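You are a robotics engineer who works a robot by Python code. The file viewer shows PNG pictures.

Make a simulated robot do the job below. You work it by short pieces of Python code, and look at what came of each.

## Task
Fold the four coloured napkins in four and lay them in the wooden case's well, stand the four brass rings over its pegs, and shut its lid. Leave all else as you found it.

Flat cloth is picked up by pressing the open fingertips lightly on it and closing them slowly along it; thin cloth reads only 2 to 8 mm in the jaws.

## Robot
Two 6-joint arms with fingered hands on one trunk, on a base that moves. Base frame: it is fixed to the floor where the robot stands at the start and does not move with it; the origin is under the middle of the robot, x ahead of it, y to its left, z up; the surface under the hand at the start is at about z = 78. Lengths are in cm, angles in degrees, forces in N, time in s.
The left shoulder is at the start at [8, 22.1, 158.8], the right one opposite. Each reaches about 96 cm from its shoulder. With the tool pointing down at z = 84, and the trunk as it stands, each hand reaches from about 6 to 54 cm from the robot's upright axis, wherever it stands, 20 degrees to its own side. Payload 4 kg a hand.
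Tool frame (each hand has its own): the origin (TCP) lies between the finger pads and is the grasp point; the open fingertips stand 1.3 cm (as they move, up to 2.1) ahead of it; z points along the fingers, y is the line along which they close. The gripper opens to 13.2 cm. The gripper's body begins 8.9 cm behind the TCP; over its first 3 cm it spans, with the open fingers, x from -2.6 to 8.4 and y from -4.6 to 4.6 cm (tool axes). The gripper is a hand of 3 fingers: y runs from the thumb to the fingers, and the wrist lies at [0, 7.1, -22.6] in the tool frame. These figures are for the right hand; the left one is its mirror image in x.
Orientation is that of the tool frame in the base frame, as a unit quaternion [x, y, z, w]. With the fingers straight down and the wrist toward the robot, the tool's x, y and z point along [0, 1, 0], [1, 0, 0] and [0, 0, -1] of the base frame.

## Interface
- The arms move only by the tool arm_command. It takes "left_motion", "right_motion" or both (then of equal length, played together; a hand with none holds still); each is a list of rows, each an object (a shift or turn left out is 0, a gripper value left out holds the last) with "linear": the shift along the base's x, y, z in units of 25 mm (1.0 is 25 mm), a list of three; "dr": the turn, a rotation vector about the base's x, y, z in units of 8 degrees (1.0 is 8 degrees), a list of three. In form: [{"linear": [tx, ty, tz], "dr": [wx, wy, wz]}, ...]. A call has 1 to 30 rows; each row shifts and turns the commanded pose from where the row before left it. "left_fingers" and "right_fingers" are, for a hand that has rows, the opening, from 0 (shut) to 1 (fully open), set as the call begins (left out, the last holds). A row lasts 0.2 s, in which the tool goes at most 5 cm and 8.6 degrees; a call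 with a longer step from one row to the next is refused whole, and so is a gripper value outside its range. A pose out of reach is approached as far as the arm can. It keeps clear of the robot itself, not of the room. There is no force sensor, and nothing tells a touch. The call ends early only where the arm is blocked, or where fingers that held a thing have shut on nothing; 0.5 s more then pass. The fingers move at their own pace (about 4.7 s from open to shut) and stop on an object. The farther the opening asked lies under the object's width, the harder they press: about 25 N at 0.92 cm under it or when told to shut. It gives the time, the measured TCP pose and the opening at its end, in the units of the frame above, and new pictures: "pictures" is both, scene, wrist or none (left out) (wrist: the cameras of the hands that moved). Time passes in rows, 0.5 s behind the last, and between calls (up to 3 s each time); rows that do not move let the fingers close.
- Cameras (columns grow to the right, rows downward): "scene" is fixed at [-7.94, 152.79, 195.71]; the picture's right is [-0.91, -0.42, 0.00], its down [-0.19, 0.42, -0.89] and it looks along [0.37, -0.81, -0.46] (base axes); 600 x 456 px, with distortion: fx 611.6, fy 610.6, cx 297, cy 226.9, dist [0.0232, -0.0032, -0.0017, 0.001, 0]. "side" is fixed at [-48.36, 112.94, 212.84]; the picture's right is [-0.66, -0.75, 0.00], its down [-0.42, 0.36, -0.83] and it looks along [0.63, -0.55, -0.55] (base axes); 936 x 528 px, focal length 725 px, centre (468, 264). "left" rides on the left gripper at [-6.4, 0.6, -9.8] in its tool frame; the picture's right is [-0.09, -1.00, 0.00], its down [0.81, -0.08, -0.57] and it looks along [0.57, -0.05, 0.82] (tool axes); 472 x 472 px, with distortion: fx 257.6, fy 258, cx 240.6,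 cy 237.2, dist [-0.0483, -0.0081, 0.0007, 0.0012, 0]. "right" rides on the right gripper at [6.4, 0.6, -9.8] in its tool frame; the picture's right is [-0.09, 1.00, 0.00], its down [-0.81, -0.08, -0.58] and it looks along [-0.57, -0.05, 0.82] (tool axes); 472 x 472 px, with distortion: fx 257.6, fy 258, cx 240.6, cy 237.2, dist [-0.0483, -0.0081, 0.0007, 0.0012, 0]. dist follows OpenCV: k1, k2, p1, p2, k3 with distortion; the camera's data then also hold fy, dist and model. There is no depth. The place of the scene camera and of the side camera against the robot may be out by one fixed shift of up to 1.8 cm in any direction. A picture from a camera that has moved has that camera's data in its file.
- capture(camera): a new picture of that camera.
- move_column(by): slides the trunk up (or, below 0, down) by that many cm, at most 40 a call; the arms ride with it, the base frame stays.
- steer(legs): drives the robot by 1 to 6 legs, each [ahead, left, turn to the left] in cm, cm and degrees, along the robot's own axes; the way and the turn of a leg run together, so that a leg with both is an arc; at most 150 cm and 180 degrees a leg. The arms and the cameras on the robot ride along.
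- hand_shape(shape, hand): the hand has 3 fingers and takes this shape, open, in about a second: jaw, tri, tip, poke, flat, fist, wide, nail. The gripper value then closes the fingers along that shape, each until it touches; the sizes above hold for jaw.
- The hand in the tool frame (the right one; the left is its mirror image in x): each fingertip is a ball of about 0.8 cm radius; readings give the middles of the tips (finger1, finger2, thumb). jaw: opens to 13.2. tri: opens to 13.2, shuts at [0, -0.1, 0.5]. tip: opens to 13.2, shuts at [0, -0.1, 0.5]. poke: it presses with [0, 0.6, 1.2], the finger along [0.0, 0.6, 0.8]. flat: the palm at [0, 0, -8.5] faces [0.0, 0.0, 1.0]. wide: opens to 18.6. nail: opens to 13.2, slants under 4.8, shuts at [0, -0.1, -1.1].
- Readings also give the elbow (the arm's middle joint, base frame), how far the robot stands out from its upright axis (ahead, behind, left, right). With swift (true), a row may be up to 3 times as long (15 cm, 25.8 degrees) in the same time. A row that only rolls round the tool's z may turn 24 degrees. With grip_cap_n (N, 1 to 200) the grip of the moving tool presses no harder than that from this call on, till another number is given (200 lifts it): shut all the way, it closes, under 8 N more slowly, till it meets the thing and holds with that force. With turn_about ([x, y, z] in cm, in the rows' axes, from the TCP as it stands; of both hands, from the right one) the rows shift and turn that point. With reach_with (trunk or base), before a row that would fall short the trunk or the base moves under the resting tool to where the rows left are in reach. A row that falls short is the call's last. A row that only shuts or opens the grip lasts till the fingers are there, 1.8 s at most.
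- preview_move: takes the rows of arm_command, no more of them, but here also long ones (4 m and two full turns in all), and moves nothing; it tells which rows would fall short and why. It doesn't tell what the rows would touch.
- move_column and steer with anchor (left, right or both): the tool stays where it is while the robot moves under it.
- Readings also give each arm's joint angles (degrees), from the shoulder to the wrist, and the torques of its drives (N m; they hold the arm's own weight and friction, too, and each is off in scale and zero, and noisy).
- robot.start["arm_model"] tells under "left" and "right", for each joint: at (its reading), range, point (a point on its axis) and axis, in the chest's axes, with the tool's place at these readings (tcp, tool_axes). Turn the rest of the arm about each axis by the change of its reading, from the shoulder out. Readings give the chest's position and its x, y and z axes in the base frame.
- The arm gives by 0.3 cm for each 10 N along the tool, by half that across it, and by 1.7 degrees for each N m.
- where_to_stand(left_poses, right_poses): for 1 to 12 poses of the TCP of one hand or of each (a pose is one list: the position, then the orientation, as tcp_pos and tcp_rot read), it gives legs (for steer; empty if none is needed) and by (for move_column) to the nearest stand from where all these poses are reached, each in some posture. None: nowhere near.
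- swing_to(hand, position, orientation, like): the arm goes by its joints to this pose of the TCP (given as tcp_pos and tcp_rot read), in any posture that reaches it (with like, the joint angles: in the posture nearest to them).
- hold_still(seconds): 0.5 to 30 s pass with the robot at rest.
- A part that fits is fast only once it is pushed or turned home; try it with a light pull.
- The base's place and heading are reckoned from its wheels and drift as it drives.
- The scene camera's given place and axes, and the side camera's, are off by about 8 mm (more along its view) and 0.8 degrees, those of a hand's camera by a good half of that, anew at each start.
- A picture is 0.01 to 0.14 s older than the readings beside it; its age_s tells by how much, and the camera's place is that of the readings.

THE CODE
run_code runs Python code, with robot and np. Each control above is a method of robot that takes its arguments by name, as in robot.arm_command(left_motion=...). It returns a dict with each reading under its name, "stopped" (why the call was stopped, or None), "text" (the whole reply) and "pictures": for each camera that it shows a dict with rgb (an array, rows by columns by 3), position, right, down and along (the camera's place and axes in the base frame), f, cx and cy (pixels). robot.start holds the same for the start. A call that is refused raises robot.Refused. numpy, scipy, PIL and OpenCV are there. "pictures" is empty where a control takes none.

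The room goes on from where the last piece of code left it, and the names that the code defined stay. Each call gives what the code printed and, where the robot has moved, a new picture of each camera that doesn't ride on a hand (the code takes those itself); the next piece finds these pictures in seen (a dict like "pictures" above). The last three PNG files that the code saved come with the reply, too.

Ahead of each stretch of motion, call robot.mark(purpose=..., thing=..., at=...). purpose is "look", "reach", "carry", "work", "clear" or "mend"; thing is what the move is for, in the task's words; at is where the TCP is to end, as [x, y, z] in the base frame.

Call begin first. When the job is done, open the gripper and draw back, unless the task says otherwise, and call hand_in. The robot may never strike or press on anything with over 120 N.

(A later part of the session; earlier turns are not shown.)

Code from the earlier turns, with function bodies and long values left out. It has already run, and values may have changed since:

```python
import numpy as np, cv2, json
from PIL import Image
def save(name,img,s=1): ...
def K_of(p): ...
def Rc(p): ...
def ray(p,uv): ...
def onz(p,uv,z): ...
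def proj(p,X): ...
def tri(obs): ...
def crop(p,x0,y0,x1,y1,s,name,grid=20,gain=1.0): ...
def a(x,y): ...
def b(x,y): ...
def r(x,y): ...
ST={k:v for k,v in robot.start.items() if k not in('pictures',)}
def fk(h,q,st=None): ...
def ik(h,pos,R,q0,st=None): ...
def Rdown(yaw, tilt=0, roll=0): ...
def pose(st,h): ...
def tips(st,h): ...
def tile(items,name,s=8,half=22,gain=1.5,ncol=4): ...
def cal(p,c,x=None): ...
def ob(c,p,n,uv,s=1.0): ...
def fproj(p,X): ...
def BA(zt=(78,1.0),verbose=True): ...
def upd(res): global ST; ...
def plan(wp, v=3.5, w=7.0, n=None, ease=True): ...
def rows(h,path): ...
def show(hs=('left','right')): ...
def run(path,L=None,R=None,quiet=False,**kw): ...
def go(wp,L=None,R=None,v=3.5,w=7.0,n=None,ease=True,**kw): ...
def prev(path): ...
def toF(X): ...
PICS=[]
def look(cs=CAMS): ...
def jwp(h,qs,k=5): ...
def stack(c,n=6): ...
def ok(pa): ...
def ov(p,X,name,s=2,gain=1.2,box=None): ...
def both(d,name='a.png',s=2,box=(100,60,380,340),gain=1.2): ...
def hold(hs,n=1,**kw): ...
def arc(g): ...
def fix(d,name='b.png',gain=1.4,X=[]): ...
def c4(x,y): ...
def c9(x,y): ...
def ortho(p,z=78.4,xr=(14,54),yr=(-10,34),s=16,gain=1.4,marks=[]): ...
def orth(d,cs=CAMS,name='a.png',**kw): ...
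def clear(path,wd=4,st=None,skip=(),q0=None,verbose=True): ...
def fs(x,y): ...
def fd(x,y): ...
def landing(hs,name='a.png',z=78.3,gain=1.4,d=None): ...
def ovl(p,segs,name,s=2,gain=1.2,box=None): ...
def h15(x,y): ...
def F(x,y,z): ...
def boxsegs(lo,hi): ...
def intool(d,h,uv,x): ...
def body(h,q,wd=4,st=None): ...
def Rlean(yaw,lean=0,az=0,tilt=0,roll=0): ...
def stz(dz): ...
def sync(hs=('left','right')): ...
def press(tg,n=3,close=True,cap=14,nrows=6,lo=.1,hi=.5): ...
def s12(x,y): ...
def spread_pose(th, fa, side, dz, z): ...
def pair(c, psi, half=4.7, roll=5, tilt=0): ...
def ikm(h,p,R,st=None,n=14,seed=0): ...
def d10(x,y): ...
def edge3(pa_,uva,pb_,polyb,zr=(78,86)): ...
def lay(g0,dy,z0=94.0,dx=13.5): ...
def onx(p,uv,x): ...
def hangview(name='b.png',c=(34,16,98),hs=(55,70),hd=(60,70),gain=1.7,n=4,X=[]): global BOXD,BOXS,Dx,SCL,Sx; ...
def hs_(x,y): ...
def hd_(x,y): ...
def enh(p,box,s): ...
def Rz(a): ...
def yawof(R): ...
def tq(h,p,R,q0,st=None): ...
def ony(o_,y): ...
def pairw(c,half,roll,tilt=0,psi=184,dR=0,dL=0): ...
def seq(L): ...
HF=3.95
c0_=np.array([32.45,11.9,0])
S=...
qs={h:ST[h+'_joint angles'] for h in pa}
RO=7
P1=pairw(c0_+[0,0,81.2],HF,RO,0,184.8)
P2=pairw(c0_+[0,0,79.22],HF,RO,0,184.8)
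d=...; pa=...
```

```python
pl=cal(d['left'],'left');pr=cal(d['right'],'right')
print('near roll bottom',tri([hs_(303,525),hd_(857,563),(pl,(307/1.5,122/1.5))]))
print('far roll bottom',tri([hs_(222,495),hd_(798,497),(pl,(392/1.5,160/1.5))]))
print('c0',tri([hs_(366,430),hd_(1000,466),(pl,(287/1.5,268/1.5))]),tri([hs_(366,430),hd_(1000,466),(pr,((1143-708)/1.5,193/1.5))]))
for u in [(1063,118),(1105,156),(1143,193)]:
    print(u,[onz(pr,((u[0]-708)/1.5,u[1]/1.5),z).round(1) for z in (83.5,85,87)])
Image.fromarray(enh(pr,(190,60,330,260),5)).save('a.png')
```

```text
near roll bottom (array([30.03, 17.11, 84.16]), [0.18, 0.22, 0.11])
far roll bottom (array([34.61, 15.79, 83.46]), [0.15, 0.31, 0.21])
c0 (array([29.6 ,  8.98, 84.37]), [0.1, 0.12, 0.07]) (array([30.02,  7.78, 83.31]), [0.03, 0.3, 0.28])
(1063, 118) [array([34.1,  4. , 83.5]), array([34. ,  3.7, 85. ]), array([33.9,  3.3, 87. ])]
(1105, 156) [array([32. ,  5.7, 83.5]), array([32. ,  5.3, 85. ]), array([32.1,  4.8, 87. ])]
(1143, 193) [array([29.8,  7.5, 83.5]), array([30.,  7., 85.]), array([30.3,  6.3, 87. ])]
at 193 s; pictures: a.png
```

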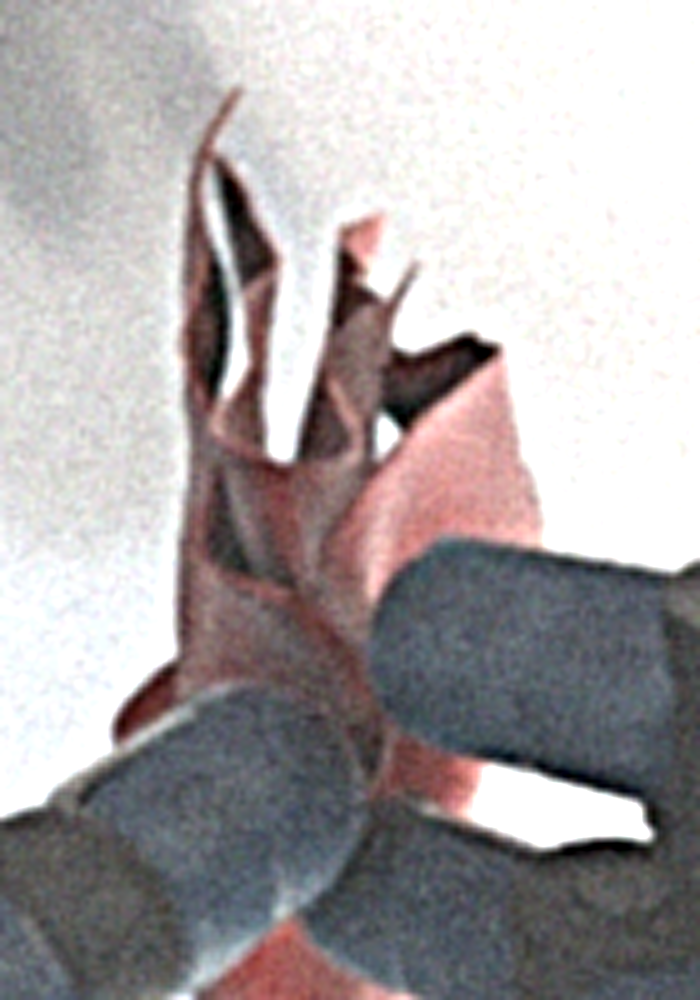

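```python
def pw(x,z,tilt,y=-17,ro=8,psi=181,dR=-7,dL=-4,half=None): return pairw(F(x,y,z),half or HF,ro,tilt,psi,dR,dL)
S1=[pairw((33,5,103),HF,7.5,-6,184),pairw(F(32.5,-7,103.8),HF,8,-6,183,-3,-2),pw(31,102.5,-3),pw(29.5,96,3),pw(25.5,93.6,8)]
S2=[pw(26.5,92.2,8),pw(30,89.4,6),pw(33.5,86,0),pw(36.2,82.6,-10)]
pa=plan(seq(S1+S2),v=2.6,w=7)
print(clear(pa,0))
qs={h:ST[h+'_joint angles'] for h in pa}
for s_ in S1+S2:
    for h in s_:
        qs[h],e=ik(h,*s_[h],qs[h])
    print(qs['left'].round(0),qs['right'].round(0),round(e,2))
ok(pa)
```

```text
left 25 rows ikerr 0.0 qend [-57.  -0.   0.  70. -53. -44. -92.] maxdq 8.0 {'wallN': (3.2, 'f2', 17), 'wallL': (1.2, 'cam', 24), 'lid_lo': (1.5, 'tb', 24), 'wallF': (0.4, 'tb', 24)}
right 25 rows ikerr 0.0 qend [  -6.  -23.    0.   90.  -10.  -17. -158.] maxdq 9.0 {'wallN': (2.7, 'f1', 18), 'div': (2.9, 'cam', 24), 'wallF': (1.0, 'tb', 24), 'lid_lo': (2.1, 'tb', 24)}
between arms (2.1, 'flange', 'flange', 0)
0.4233768469709589
[ -35.  -30.    0.  131.  -25.  -61. -134.] [ -50.  -19.    0.  123.  -29.  -68. -129.] 0.0
[ -52.  -19.    0.  125.  -32.  -72. -124.] [ -33.  -30.    0.  132.  -20.  -60. -141.] 0.0
[ -61.   -7.    0.  113.  -32.  -77. -120.] [  -4.  -35.    0.  133.   -1.  -54. -167.] 0.0
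[ -60.   -6.    0.  103.  -28.  -71. -117.] [  -3.  -33.    0.  123.    1.  -52. -168.] 0.0
[ -63.   -7.    0.  100.  -25.  -72. -113.] [  -1.  -36.    0.  121.    3.  -52. -170.] 0.0
[ -62.   -6.    0.   97.  -25.  -69. -113.] [  -1.  -34.    0.  117.    3.  -51. -170.] 0.0
[ -58.   -4.    0.   90.  -27.  -62. -114.] [  -2.  -29.    0.  110.    2.  -46. -169.] 0.0
[ -56.   -2.    0.   81.  -34.  -52. -109.] [  -4.  -25.    0.  101.   -0.  -35. -167.] 0.0
[-57.  -0.   0.  70. -53. -44. -92.] [  -6.  -23.    0.   90.  -10.  -17. -158.] 0.0
at 193 s; pictures: scene, side
```

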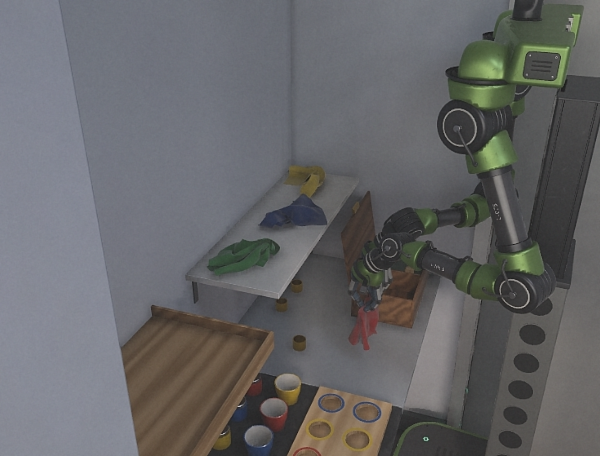

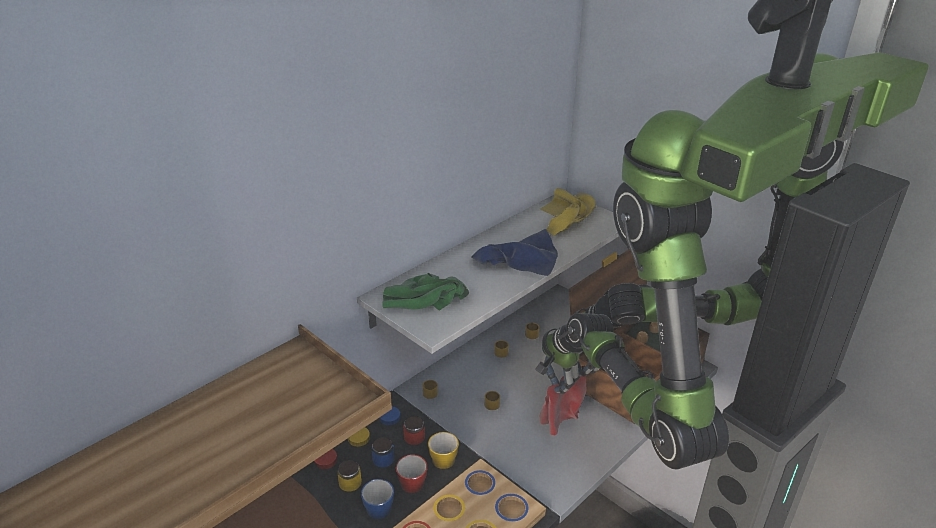

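```python
def pw(x,z,tilt,y=-17.3,ro=8,psi=181,dR=-9,dL=-5,half=None): return pairw(F(x,y,z),half or HF,ro,tilt,psi,dR,dL)
S1=[pairw((33,5,103),HF,7.5,-6,184),pairw(F(32.5,-7,104),HF,8,-6,183,-4,-2),pw(31,102.8,-3),pw(29.5,96.3,3),pw(25.8,94,8)]
pa=plan(seq(S1),v=2.2,w=7)
if clear(pa,0)>1 and ok(pa):
    robot.mark(purpose='carry',thing='red napkin',at=[float(x) for x in S1[-1]['right'][0]])
    run(pa);d=look();hangview('b.png',c=F(31,-17,88),hs=(50,55),hd=(55,55))
    Image.fromarray(np.hstack([ov(d['left'],[],None,1.5,1.5),ov(d['right'],[],None,1.5,1.5)])).save('a.png')
```

```text
left 22 rows ikerr 0.0 qend [ -63.   -7.    0.  101.  -25.  -72. -115.] maxdq 4.0 {}
right 22 rows ikerr 0.0 qend [  -1.  -36.    0.  121.    2.  -53. -169.] maxdq 7.0 {'wallN': (4.0, 'f1', 21)}
between arms (2.1, 'flange', 'flange', 0)
left pos [ 26.9  -11.67  94.03] err [ 0.02 -0.16  0.03] rot err [0.34 0.1  0.23] w 0.0 q [-63.4, -6.3, 0.0, 100.4, -25.1, -72.8, -114.0] tq [1.0, 5.92, 0.48, 7.66, -0.62, -0.33, -0.04]
right pos [ 26.92 -19.51  93.91] err [-0.09 -0.1  -0.09] rot err [0.12 0.35 0.27] w 0.22 q [0.1, -36.1, 0.0, 121.3, 2.7, -52.8, -169.9] tq [1.66, -2.06, -0.75, 9.06, -0.48, 0.45, -0.32]
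t 197.6 stopped None chest [0.05, -0.07, 156.22]
pic set 51
at 198 s; pictures: scene, side, b.png, a.png
```

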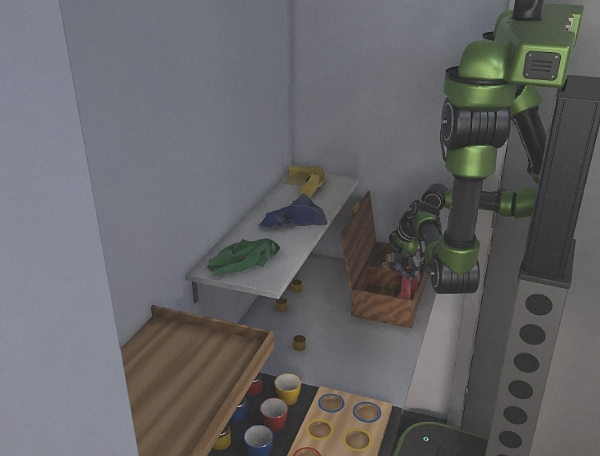

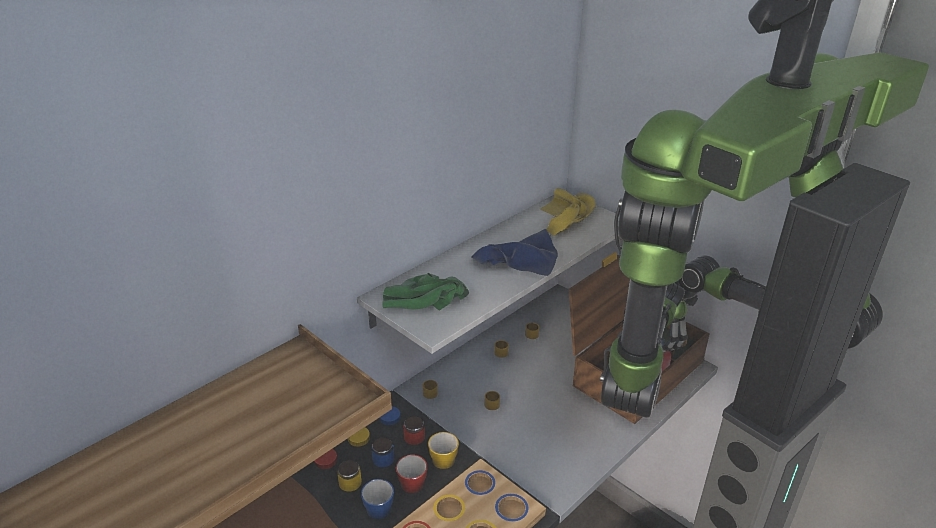

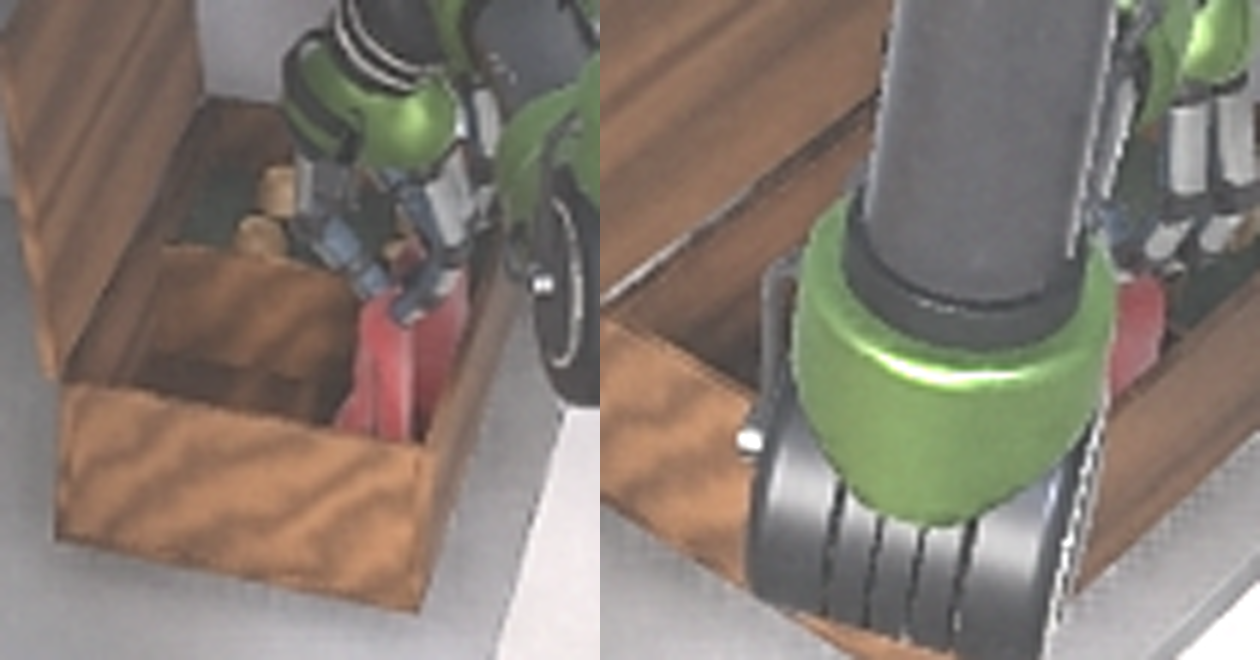

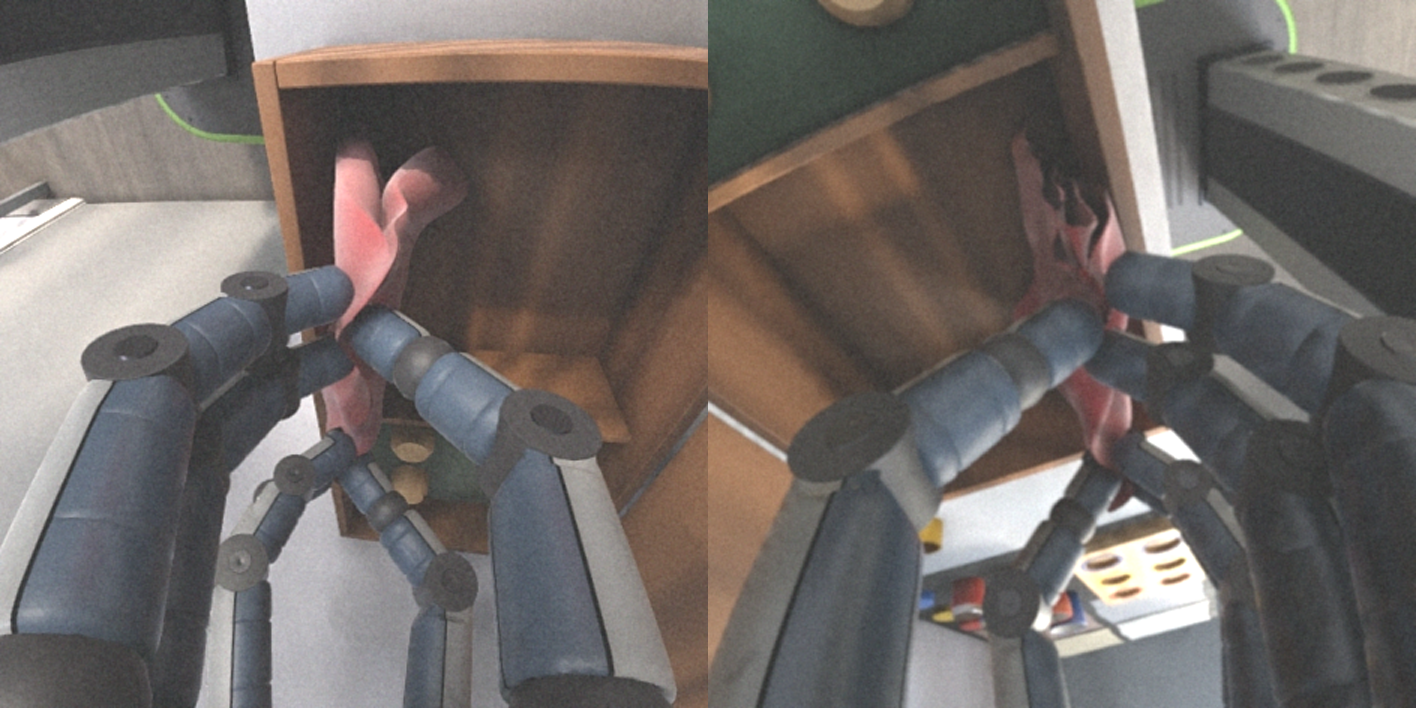

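```python
pl=cal(stack('left',6),'left');pr=cal(stack('right',6),'right')
for nm,u in [('far roll',(462,180)),('far roll',(435,152)),('near roll',(355,143))]:
    print(nm,[toF(onz(pl,np.array(u)/1.5,z)).round(1) for z in (79.5,80.5)])
for nm,u in [('c1',(1025,118)),('c',(1050,170))]:
    print(nm,[toF(onz(pr,(np.array(u)-[708,0])/1.5,z)).round(1) for z in (79.5,80.5)])
fl=[F(x,y,79.3) for x,y in[(23.2,-8.1),(41.1,-8.1),(41.1,-26.1),(23.2,-26.1)]]
Image.fromarray(np.hstack([ov(pl,fl,None,2.4,2.4,(160,20,450,320)),ov(pr,fl,None,2.4,2.4,(20,20,310,320))])).save('a.png')
```

```text
far roll [array([ 29.6, -13.4,  79.5]), array([ 29.6, -13.1,  80.5])]
far roll [array([ 28. , -11.9,  79.5]), array([ 28. , -11.7,  80.5])]
near roll [array([ 23.6, -11.5,  79.5]), array([ 23.8, -11.2,  80.5])]
c1 [array([ 24.9, -23.6,  79.5]), array([ 24.9, -23.8,  80.5])]
c [array([ 24.6, -20.7,  79.5]), array([ 24.6, -21.1,  80.5])]
at 198 s; pictures: a.png
```

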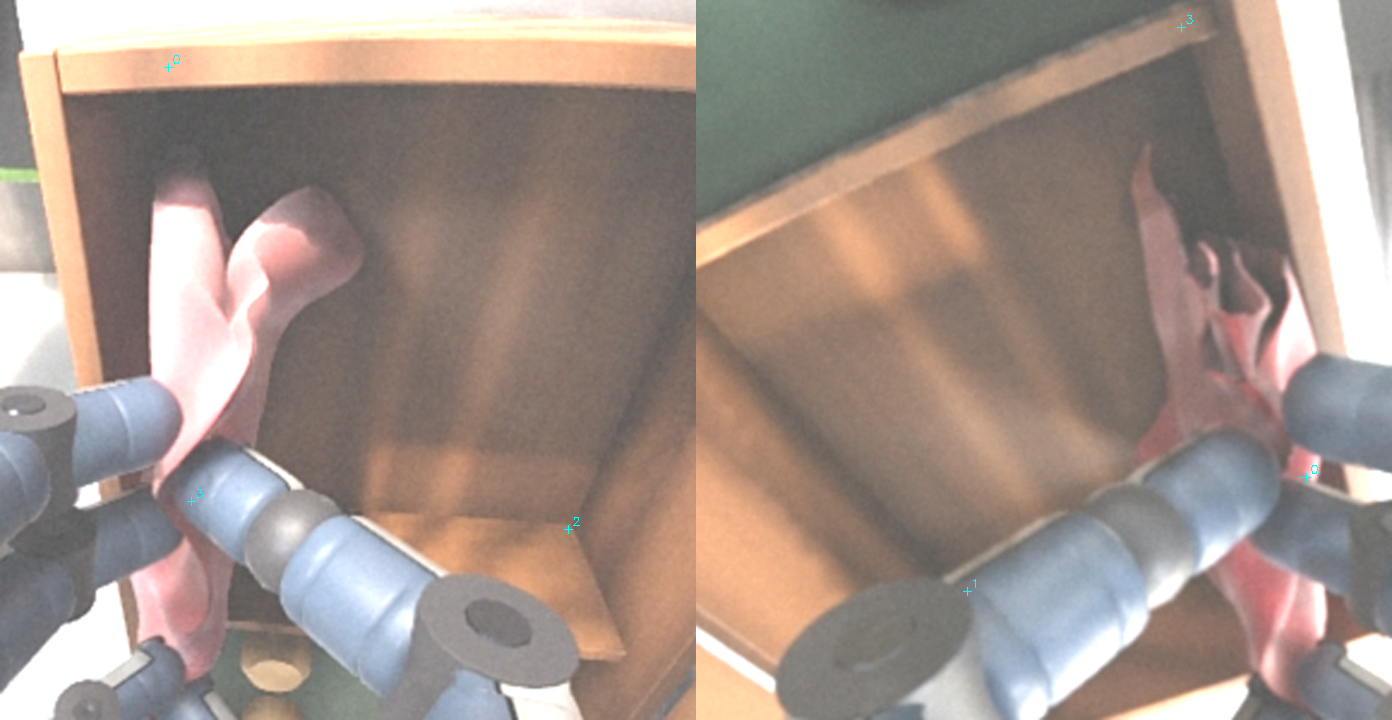

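```python
S2=[pw(26.9,92.6,8),pw(30.5,90.2,5),pw(33.7,86.8,-3),pw(35.7,83.2,-14)]
pa=plan(seq(S2),v=1.4,w=5)
if clear(pa,0)>0.9 and ok(pa):
    robot.mark(purpose='carry',thing='red napkin',at=[float(x) for x in S2[-1]['right'][0]])
    run(pa);d=look();hangview('b.png',c=F(31,-17,88),hs=(50,55),hd=(55,55))
    Image.fromarray(np.hstack([ov(d['left'],[],None,1.5,2),ov(d['right'],[],None,1.5,2)])).save('a.png')
```

```text
left 13 rows ikerr 0.0 qend [-60.  -2.   0.  71. -60. -44. -87.] maxdq 7.0 {'wallN': (3.7, 'f2', 1), 'wallL': (1.4, 'cam', 12), 'lid_lo': (2.3, 'tb', 12), 'wallF': (1.3, 'tb', 12)}
right 13 rows ikerr 0.0 qend [  -7.  -26.    0.   91.  -30.  -13. -137.] maxdq 9.0 {'wallN': (3.2, 'f1', 2), 'div': (2.8, 'f1', 12), 'wallF': (1.9, 'tb', 12), 'lid_lo': (2.9, 'tb', 12)}
between arms (2.3, 'flange', 'flange', 12)
left pos [ 36.8  -11.03  83.19] err [ 0.05 -0.21 -0.01] rot err [0.16 0.36 0.07] w 0.0 q [-59.9, -1.5, 0.0, 71.3, -59.0, -45.0, -87.4] tq [1.76, 6.75, 0.63, 6.88, -0.87, -0.33, 0.02]
right pos [ 36.88 -18.86  83.12] err [-0.01 -0.14 -0.08] rot err [0.26 0.56 0.37] w 0.22 q [-5.9, -26.0, 0.0, 91.6, -22.1, -12.7, -145.1] tq [2.05, -0.38, -0.47, 7.85, -0.37, 0.52, -0.14]
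t 201.2 stopped None chest [0.11, -0.09, 156.22]
pic set 52
at 201 s; pictures: scene, side, b.png, a.png
```

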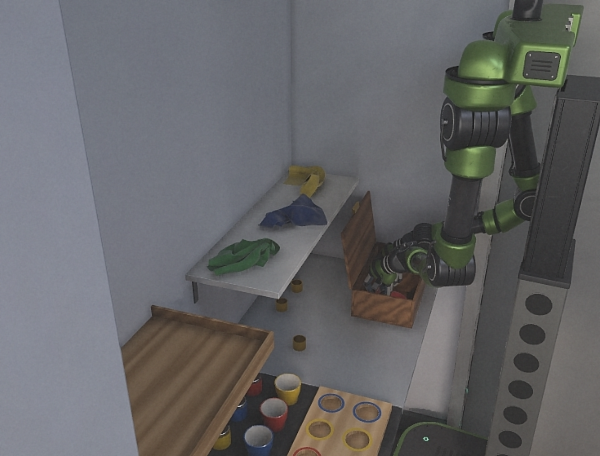

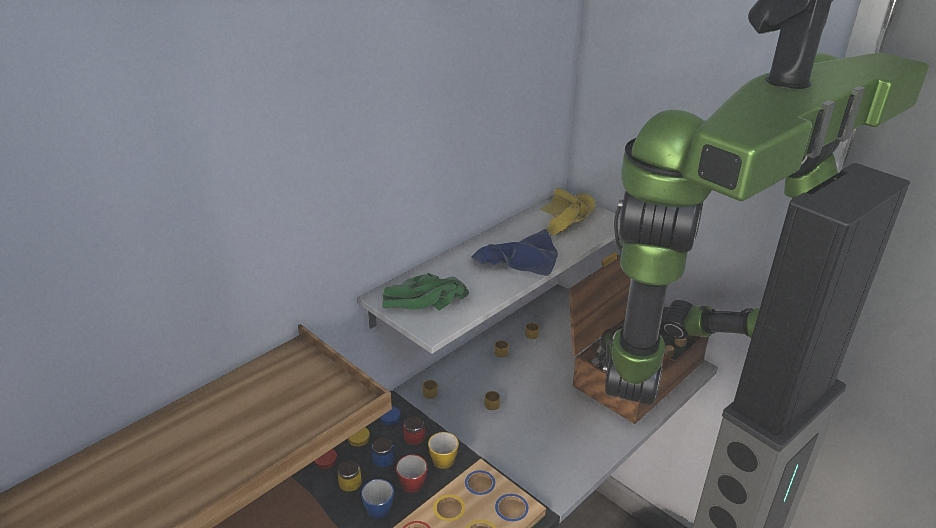

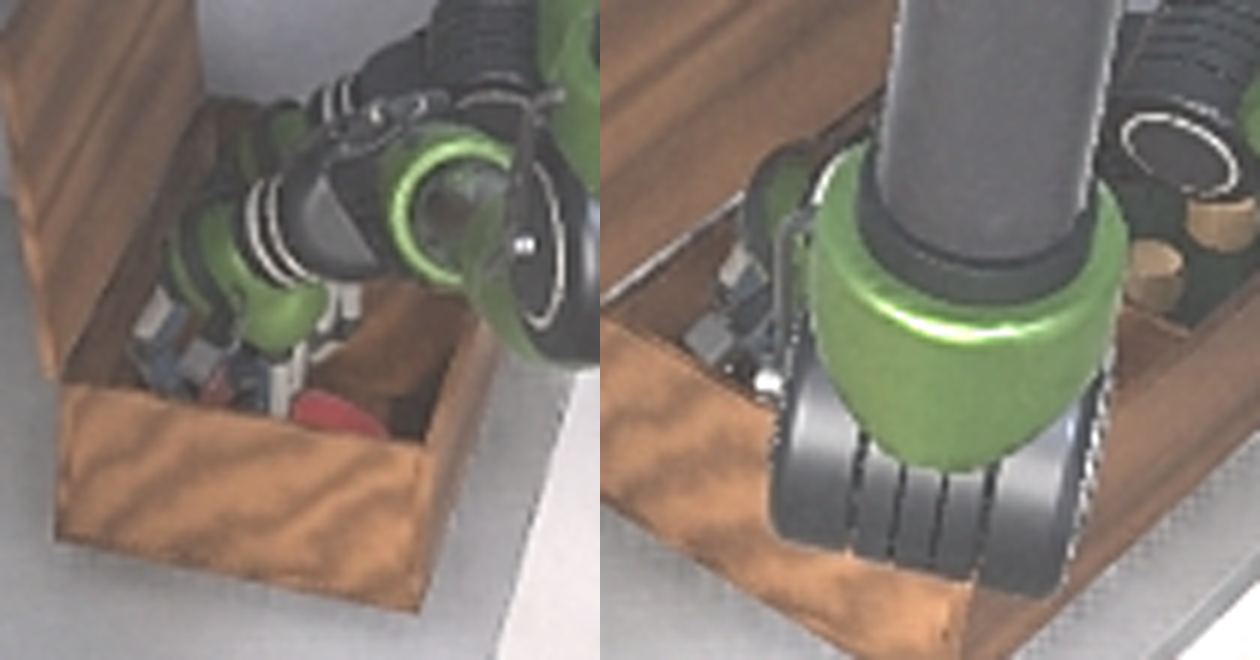

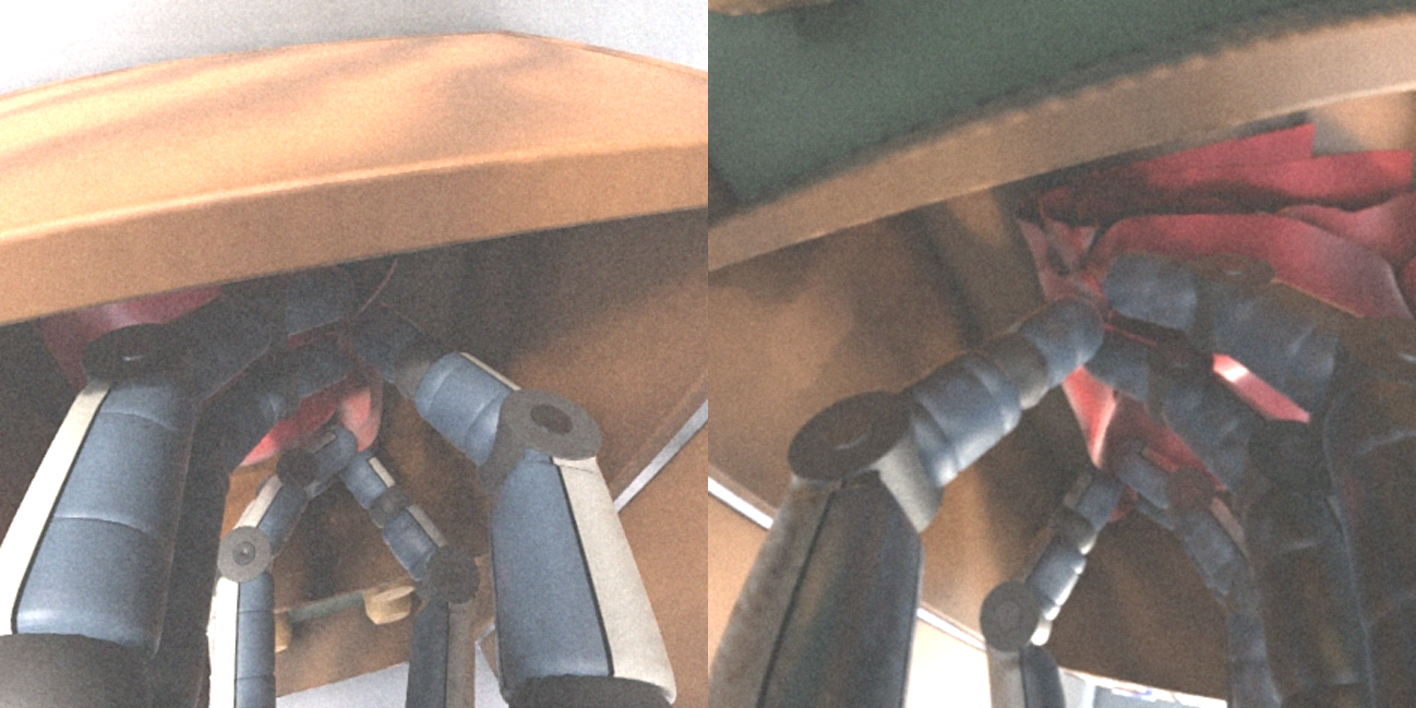

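```python
S3=[pw(35.7,86,-14),pw(34.5,91,-10),pw(32.5,97,-4,half=5)]
pa=plan(seq(S3),v=2.0,w=5)
if clear(pa,2.4)>0.6 and ok(pa):
    robot.mark(purpose='clear',thing='red napkin',at=[float(x) for x in S3[-1]['right'][0]])
    hold(['left','right'],3,L=2.4,R=2.4)
    run(pa);d=look();
    Image.fromarray(np.hstack([ov(stack('left',4),[],None,1.5,2),ov(stack('right',4),[],None,1.5,2)])).save('a.png')
    orth(d,['left','right'],'c.png',z=80,xr=(20,46),yr=(-29,-3),s=24,gain=2.2)
```

```text
left 9 rows ikerr 0.0 qend [ -58.   -8.    0.  105.  -33.  -66. -118.] maxdq 5.0 {'wallL': (1.7, 'fb', 0), 'lid_lo': (1.6, 'tb', 1), 'wallF': (0.6, 'tb', 0)}
right 9 rows ikerr 0.0 qend [  -1.  -33.    0.  123.   -1.  -45. -168.] maxdq 6.0 {'div': (2.9, 'th', 0), 'lid_lo': (2.2, 'tb', 0), 'wallF': (1.3, 'tb', 0)}
between arms (2.3, 'flange', 'flange', 3)
left pos [ 36.83 -10.98  83.19] err [ 0.08 -0.16 -0.01] rot err [0.16 0.36 0.07] w 2.59 q [-59.9, -1.5, 0.0, 71.3, -59.0, -45.0, -87.4] tq [1.42, 7.6, 0.33, 7.49, -0.76, 0.25, 0.29]
right pos [ 36.86 -18.91  83.12] err [-0.03 -0.19 -0.08] rot err [0.19 0.66 0.29] w 2.45 q [-5.9, -26.0, 0.0, 91.6, -22.2, -12.7, -145.1] tq [0.97, 0.09, -0.53, 8.19, 0.05, 0.61, 0.02]
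t 203.1 stopped None chest [0.12, -0.09, 156.22]
left pos [ 33.59 -10.02  96.94] err [ 0.05 -0.03 -0.06] rot err [ 0.27  0.05 -0.02] w 2.59 q [-58.8, -7.6, 0.0, 104.3, -33.5, -66.6, -117.4] tq [0.81, 7.0, 0.57, 8.87, -0.51, 0.32, 0.23]
right pos [ 33.68 -20.16  96.9 ] err [-0.03 -0.17 -0.1 ] rot err [0.21 0.7  0.21] w 2.41 q [0.2, -33.1, 0.0, 122.9, 1.3, -45.8, -170.1] tq [1.25, -0.62, -0.44, 9.48, 0.06, 0.46, 0.01]
t 205.4 stopped None chest [0.08, -0.07, 156.22]
pic set 53
at 205 s; pictures: scene, side, a.png, c.png
```

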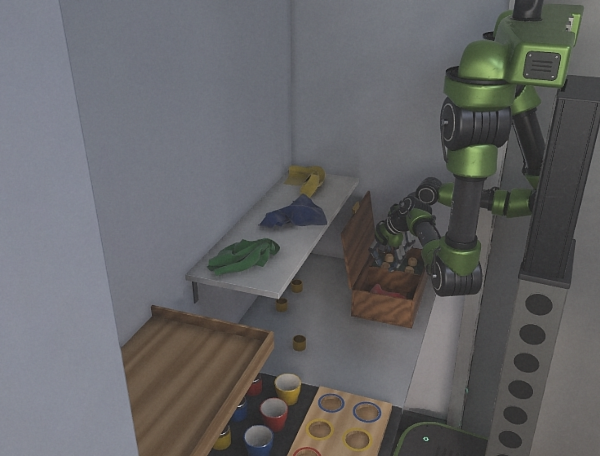

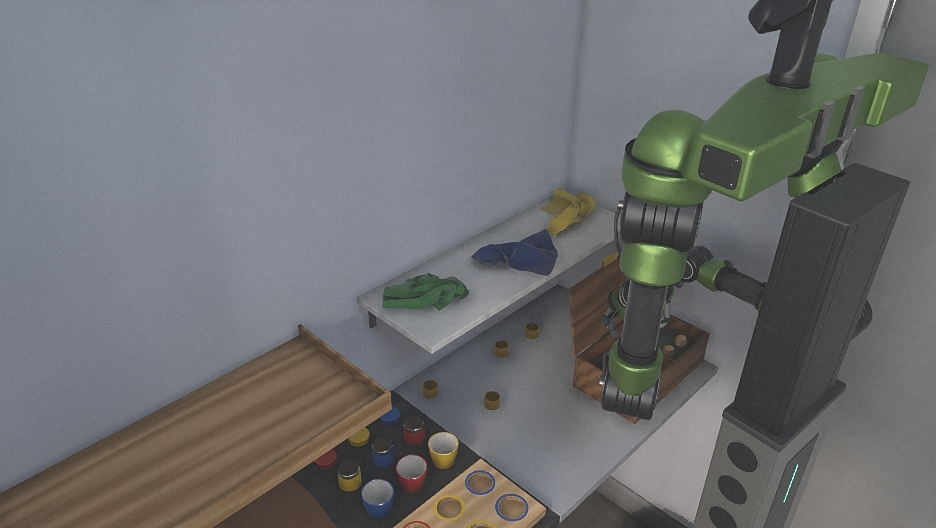

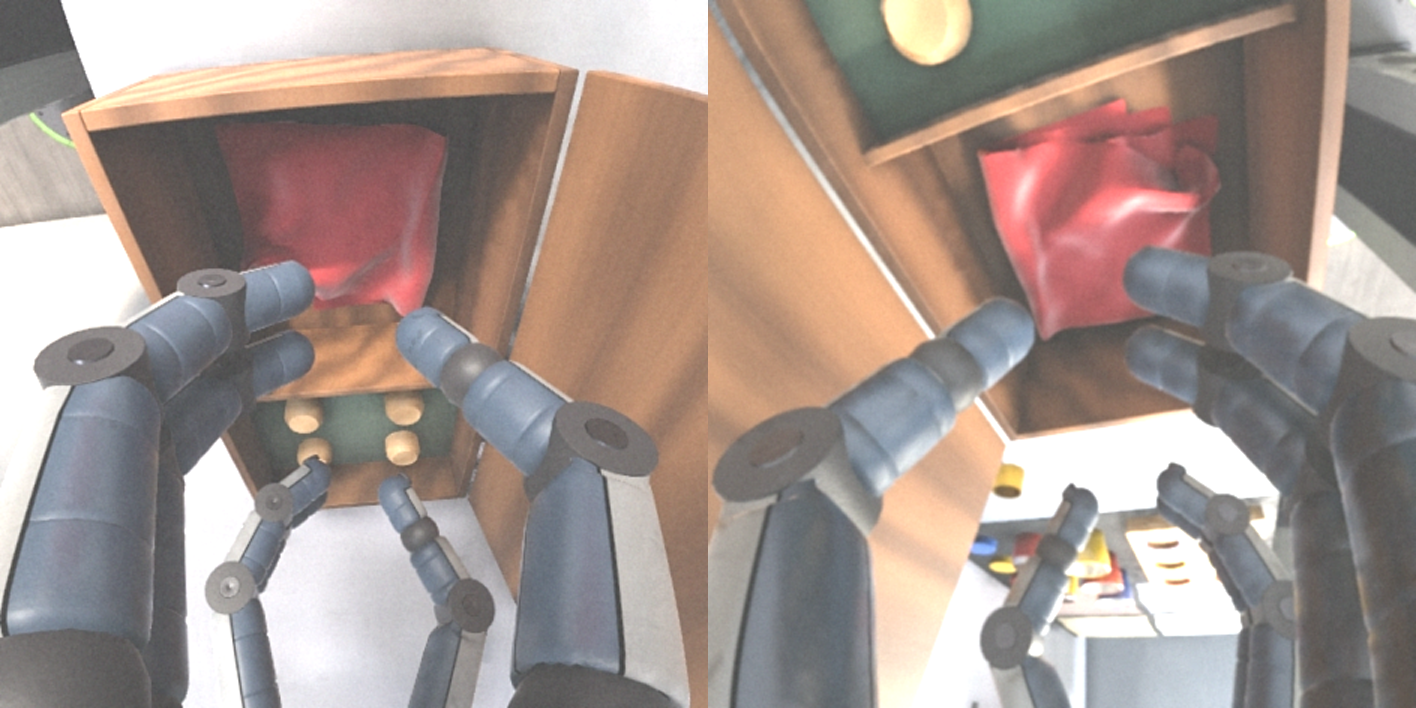

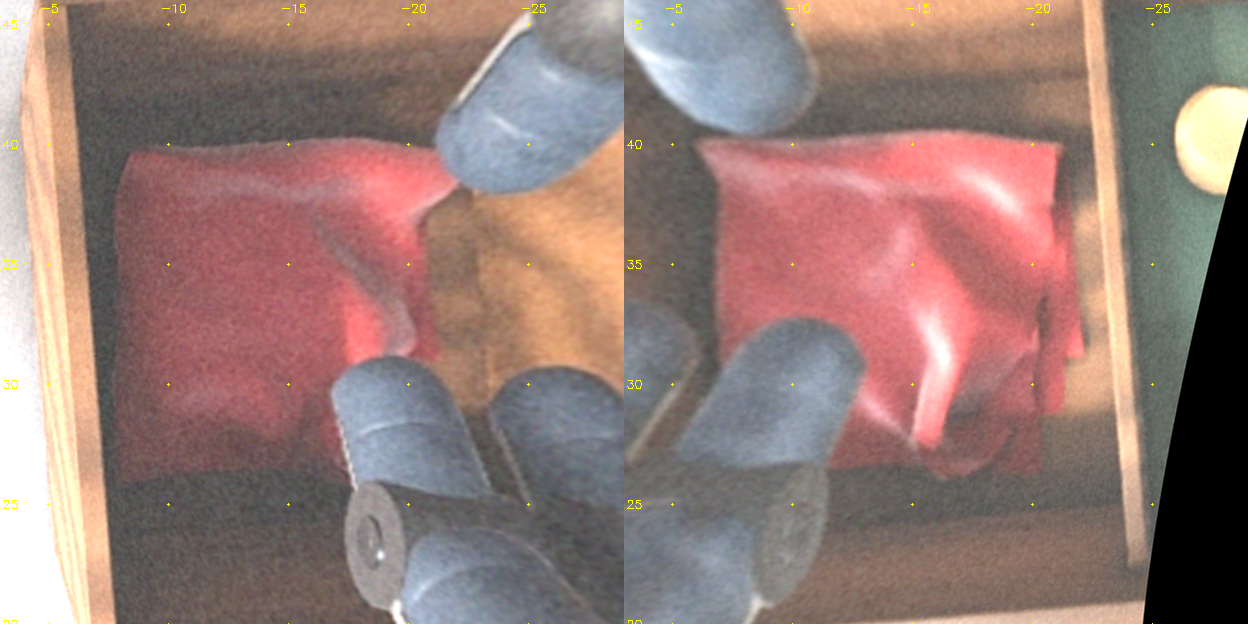

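```python
pl=cal(stack('left',10),'left');pr=cal(stack('right',10),'right')
def enh2(p,box,s,g=2.2):
    x0,y0,x1,y1=box;im=p['rgb'][y0:y1,x0:x1].astype(np.float32)
    im=cv2.resize(im,None,fx=s,fy=s,interpolation=cv2.INTER_CUBIC)
    bl=cv2.GaussianBlur(im,(0,0),s*3);return np.clip((bl+(im-bl)*2.2)*g,0,255).astype(np.uint8)
Image.fromarray(enh2(pr,(165,50,365,240),5.5,2.0)).save('a.png')
Image.fromarray(enh2(pl,(125,60,325,240),5.5,2.2)).save('b.png')
hangview('c.png',c=F(31,-17,84),hs=(40,35),hd=(40,35),gain=2.2,n=8)
```

```text
at 205 s; pictures: a.png, b.png, c.png
```

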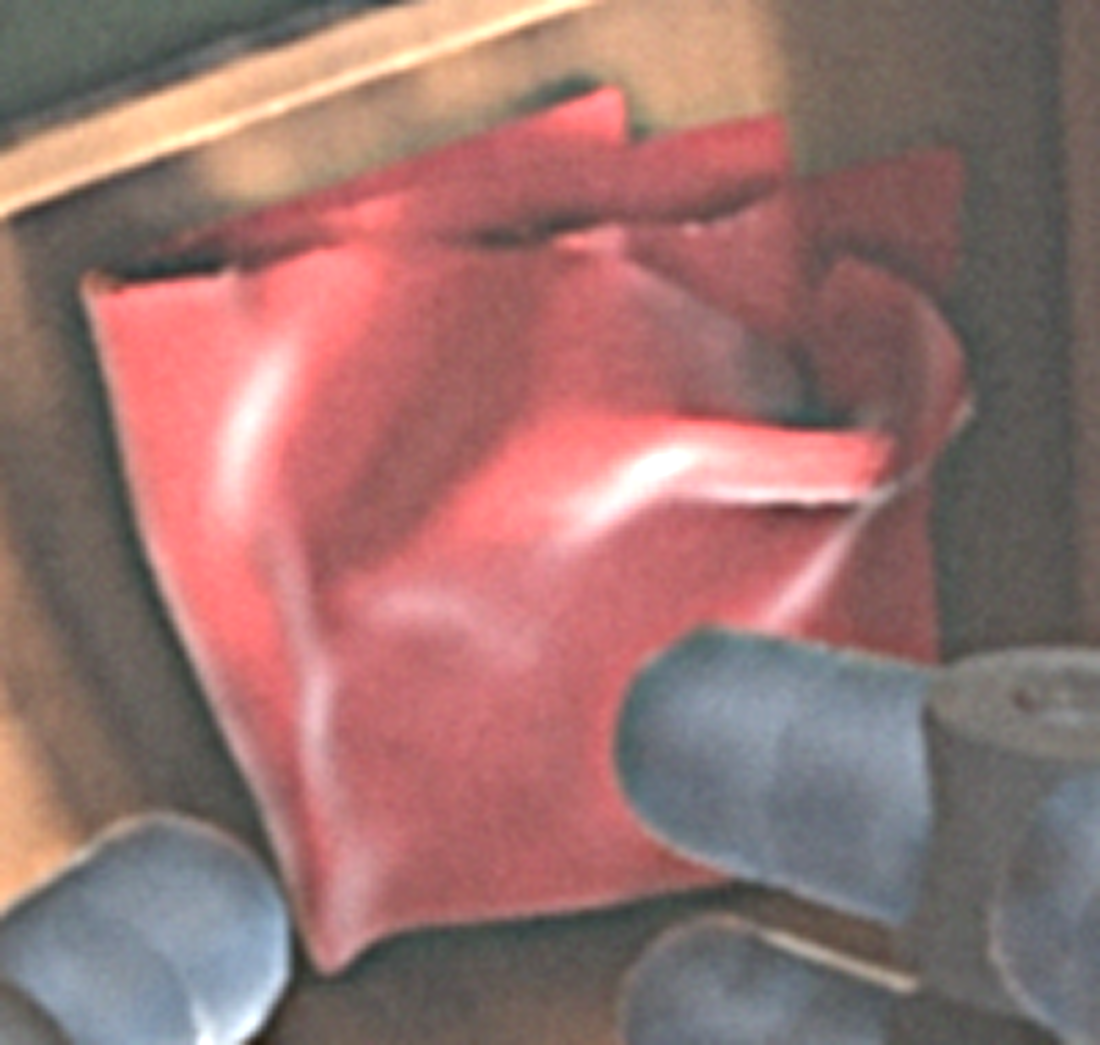

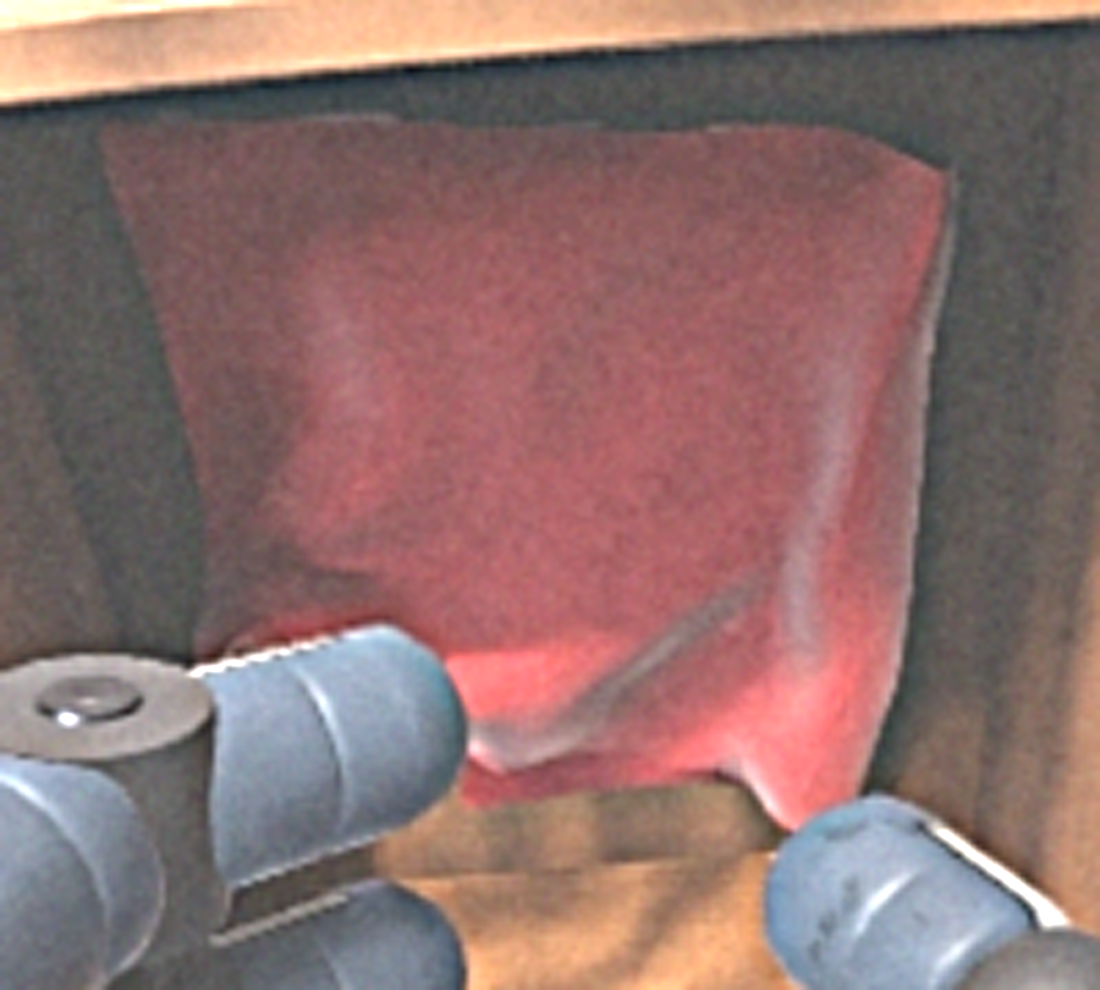

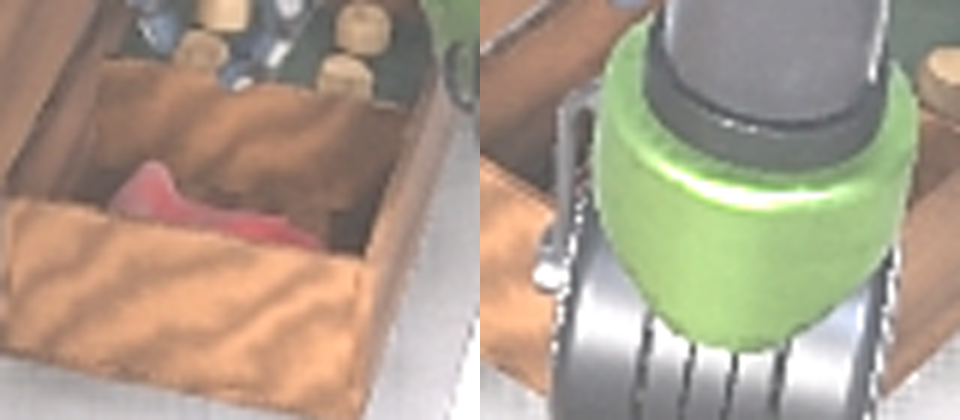

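```python
L_=lambda x,y:(pl,(125+x/5.5-.5,60+y/5.5-.5));R_=lambda x,y:(pr,(165+x/5.5-.5,50+y/5.5-.5))
def tF(o):
    X,e=tri(o);return toF(X).round(1),e
print('far left',tF([L_(948,175),R_(330,975)]))
print('far right',tF([R_(85,272),hs_(155,162)]))
print('c1',tF([L_(462,805),R_(622,88)]))
for nm,o in [('c1',R_(622,88)),('c2',R_(783,117)),('c3',R_(958,148)),('c0',R_(968,405))]: print(nm,toF(onz(*o,79.6)).round(1),toF(onz(*o,81.5)).round(1))
print('bump',tF([L_(500,768),R_(625,235)]))
```

```text
far left (array([ 38.5, -10.6,  82.3]), [0.06, 0.06])
far right (array([ 37.6, -24.4,  81.3]), [0.24, 0.24])
c1 (array([ 29.4, -24. ,  79.1]), [0.11, 0.11])
c1 [ 29.5 -24.1  79.6] [ 29.6 -24.5  81.5]
c2 [ 27.2 -23.1  79.6] [ 27.5 -23.5  81.5]
c3 [ 24.7 -22.   79.6] [ 25.1 -22.5  81.5]
c0 [ 24.8 -17.9  79.6] [ 25.2 -18.7  81.5]
bump (array([ 30.1, -22.3,  80.2]), [0.24, 0.24])
at 205 s; pictures: none, as the robot has not moved
```

```python
Sx=cal(stack('scene',16),'scene');Dx=cal(stack('side',16),'side')
def enh3(p,box,s,g=1.5,k=2.0,gam=0.75):
    x0,y0,x1,y1=box;im=p['rgb'][y0:y1,x0:x1].astype(np.float32)
    im=cv2.resize(im,None,fx=s,fy=s,interpolation=cv2.INTER_CUBIC)
    bl=cv2.GaussianBlur(im,(0,0),s*2.5);im=np.clip((bl+(im-bl)*k)*g,0,255);return (255*(im/255)**gam).astype(np.uint8)
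A=enh3(Sx,(250,185,340,240),8,1.6);B=enh3(Dx,(465,222,565,284),7.2,1.6)
Image.fromarray(np.hstack([A[:440],B[:440]])).save('a.png')
A=enh3(Sx,(198,228,288,283),8,1.4);B=enh3(Dx,(375,260,475,322),7.2,1.4)
Image.fromarray(np.hstack([A[:440],B[:440]])).save('b.png')
# which earlier wrist pictures show the blue one
for i,dd in enumerate(PICS):
    for c in('left','right'):
        if c in dd:
            p=dd[c];X=np.array([55,2,114.]);cc=(X-p['position'])@Rc(p).T
            if cc[2]>0 and abs(cc[0]/cc[2])<.8 and abs(cc[1]/cc[2])<.8 and p['position'][2]>114: print(i,c,np.round(p['position']),proj(p,X).round())
```

```text
21 left [ 57.  34. 136.] [[312. 326.]]
22 left [ 57.  34. 136.] [[312. 327.]]
23 left [ 57.  34. 133.] [[318. 342.]]
24 left [ 57.  34. 133.] [[318. 342.]]
25 left [ 57.  34. 133.] [[318. 342.]]
26 left [ 57.  34. 133.] [[318. 342.]]
29 left [ 57.  34. 133.] [[318. 342.]]
30 left [ 57.  34. 133.] [[318. 342.]]
32 left [ 57.  34. 133.] [[318. 342.]]
41 left [ 27.  15. 120.] [[ 62. 141.]]
at 205 s; pictures: a.png, b.png
```

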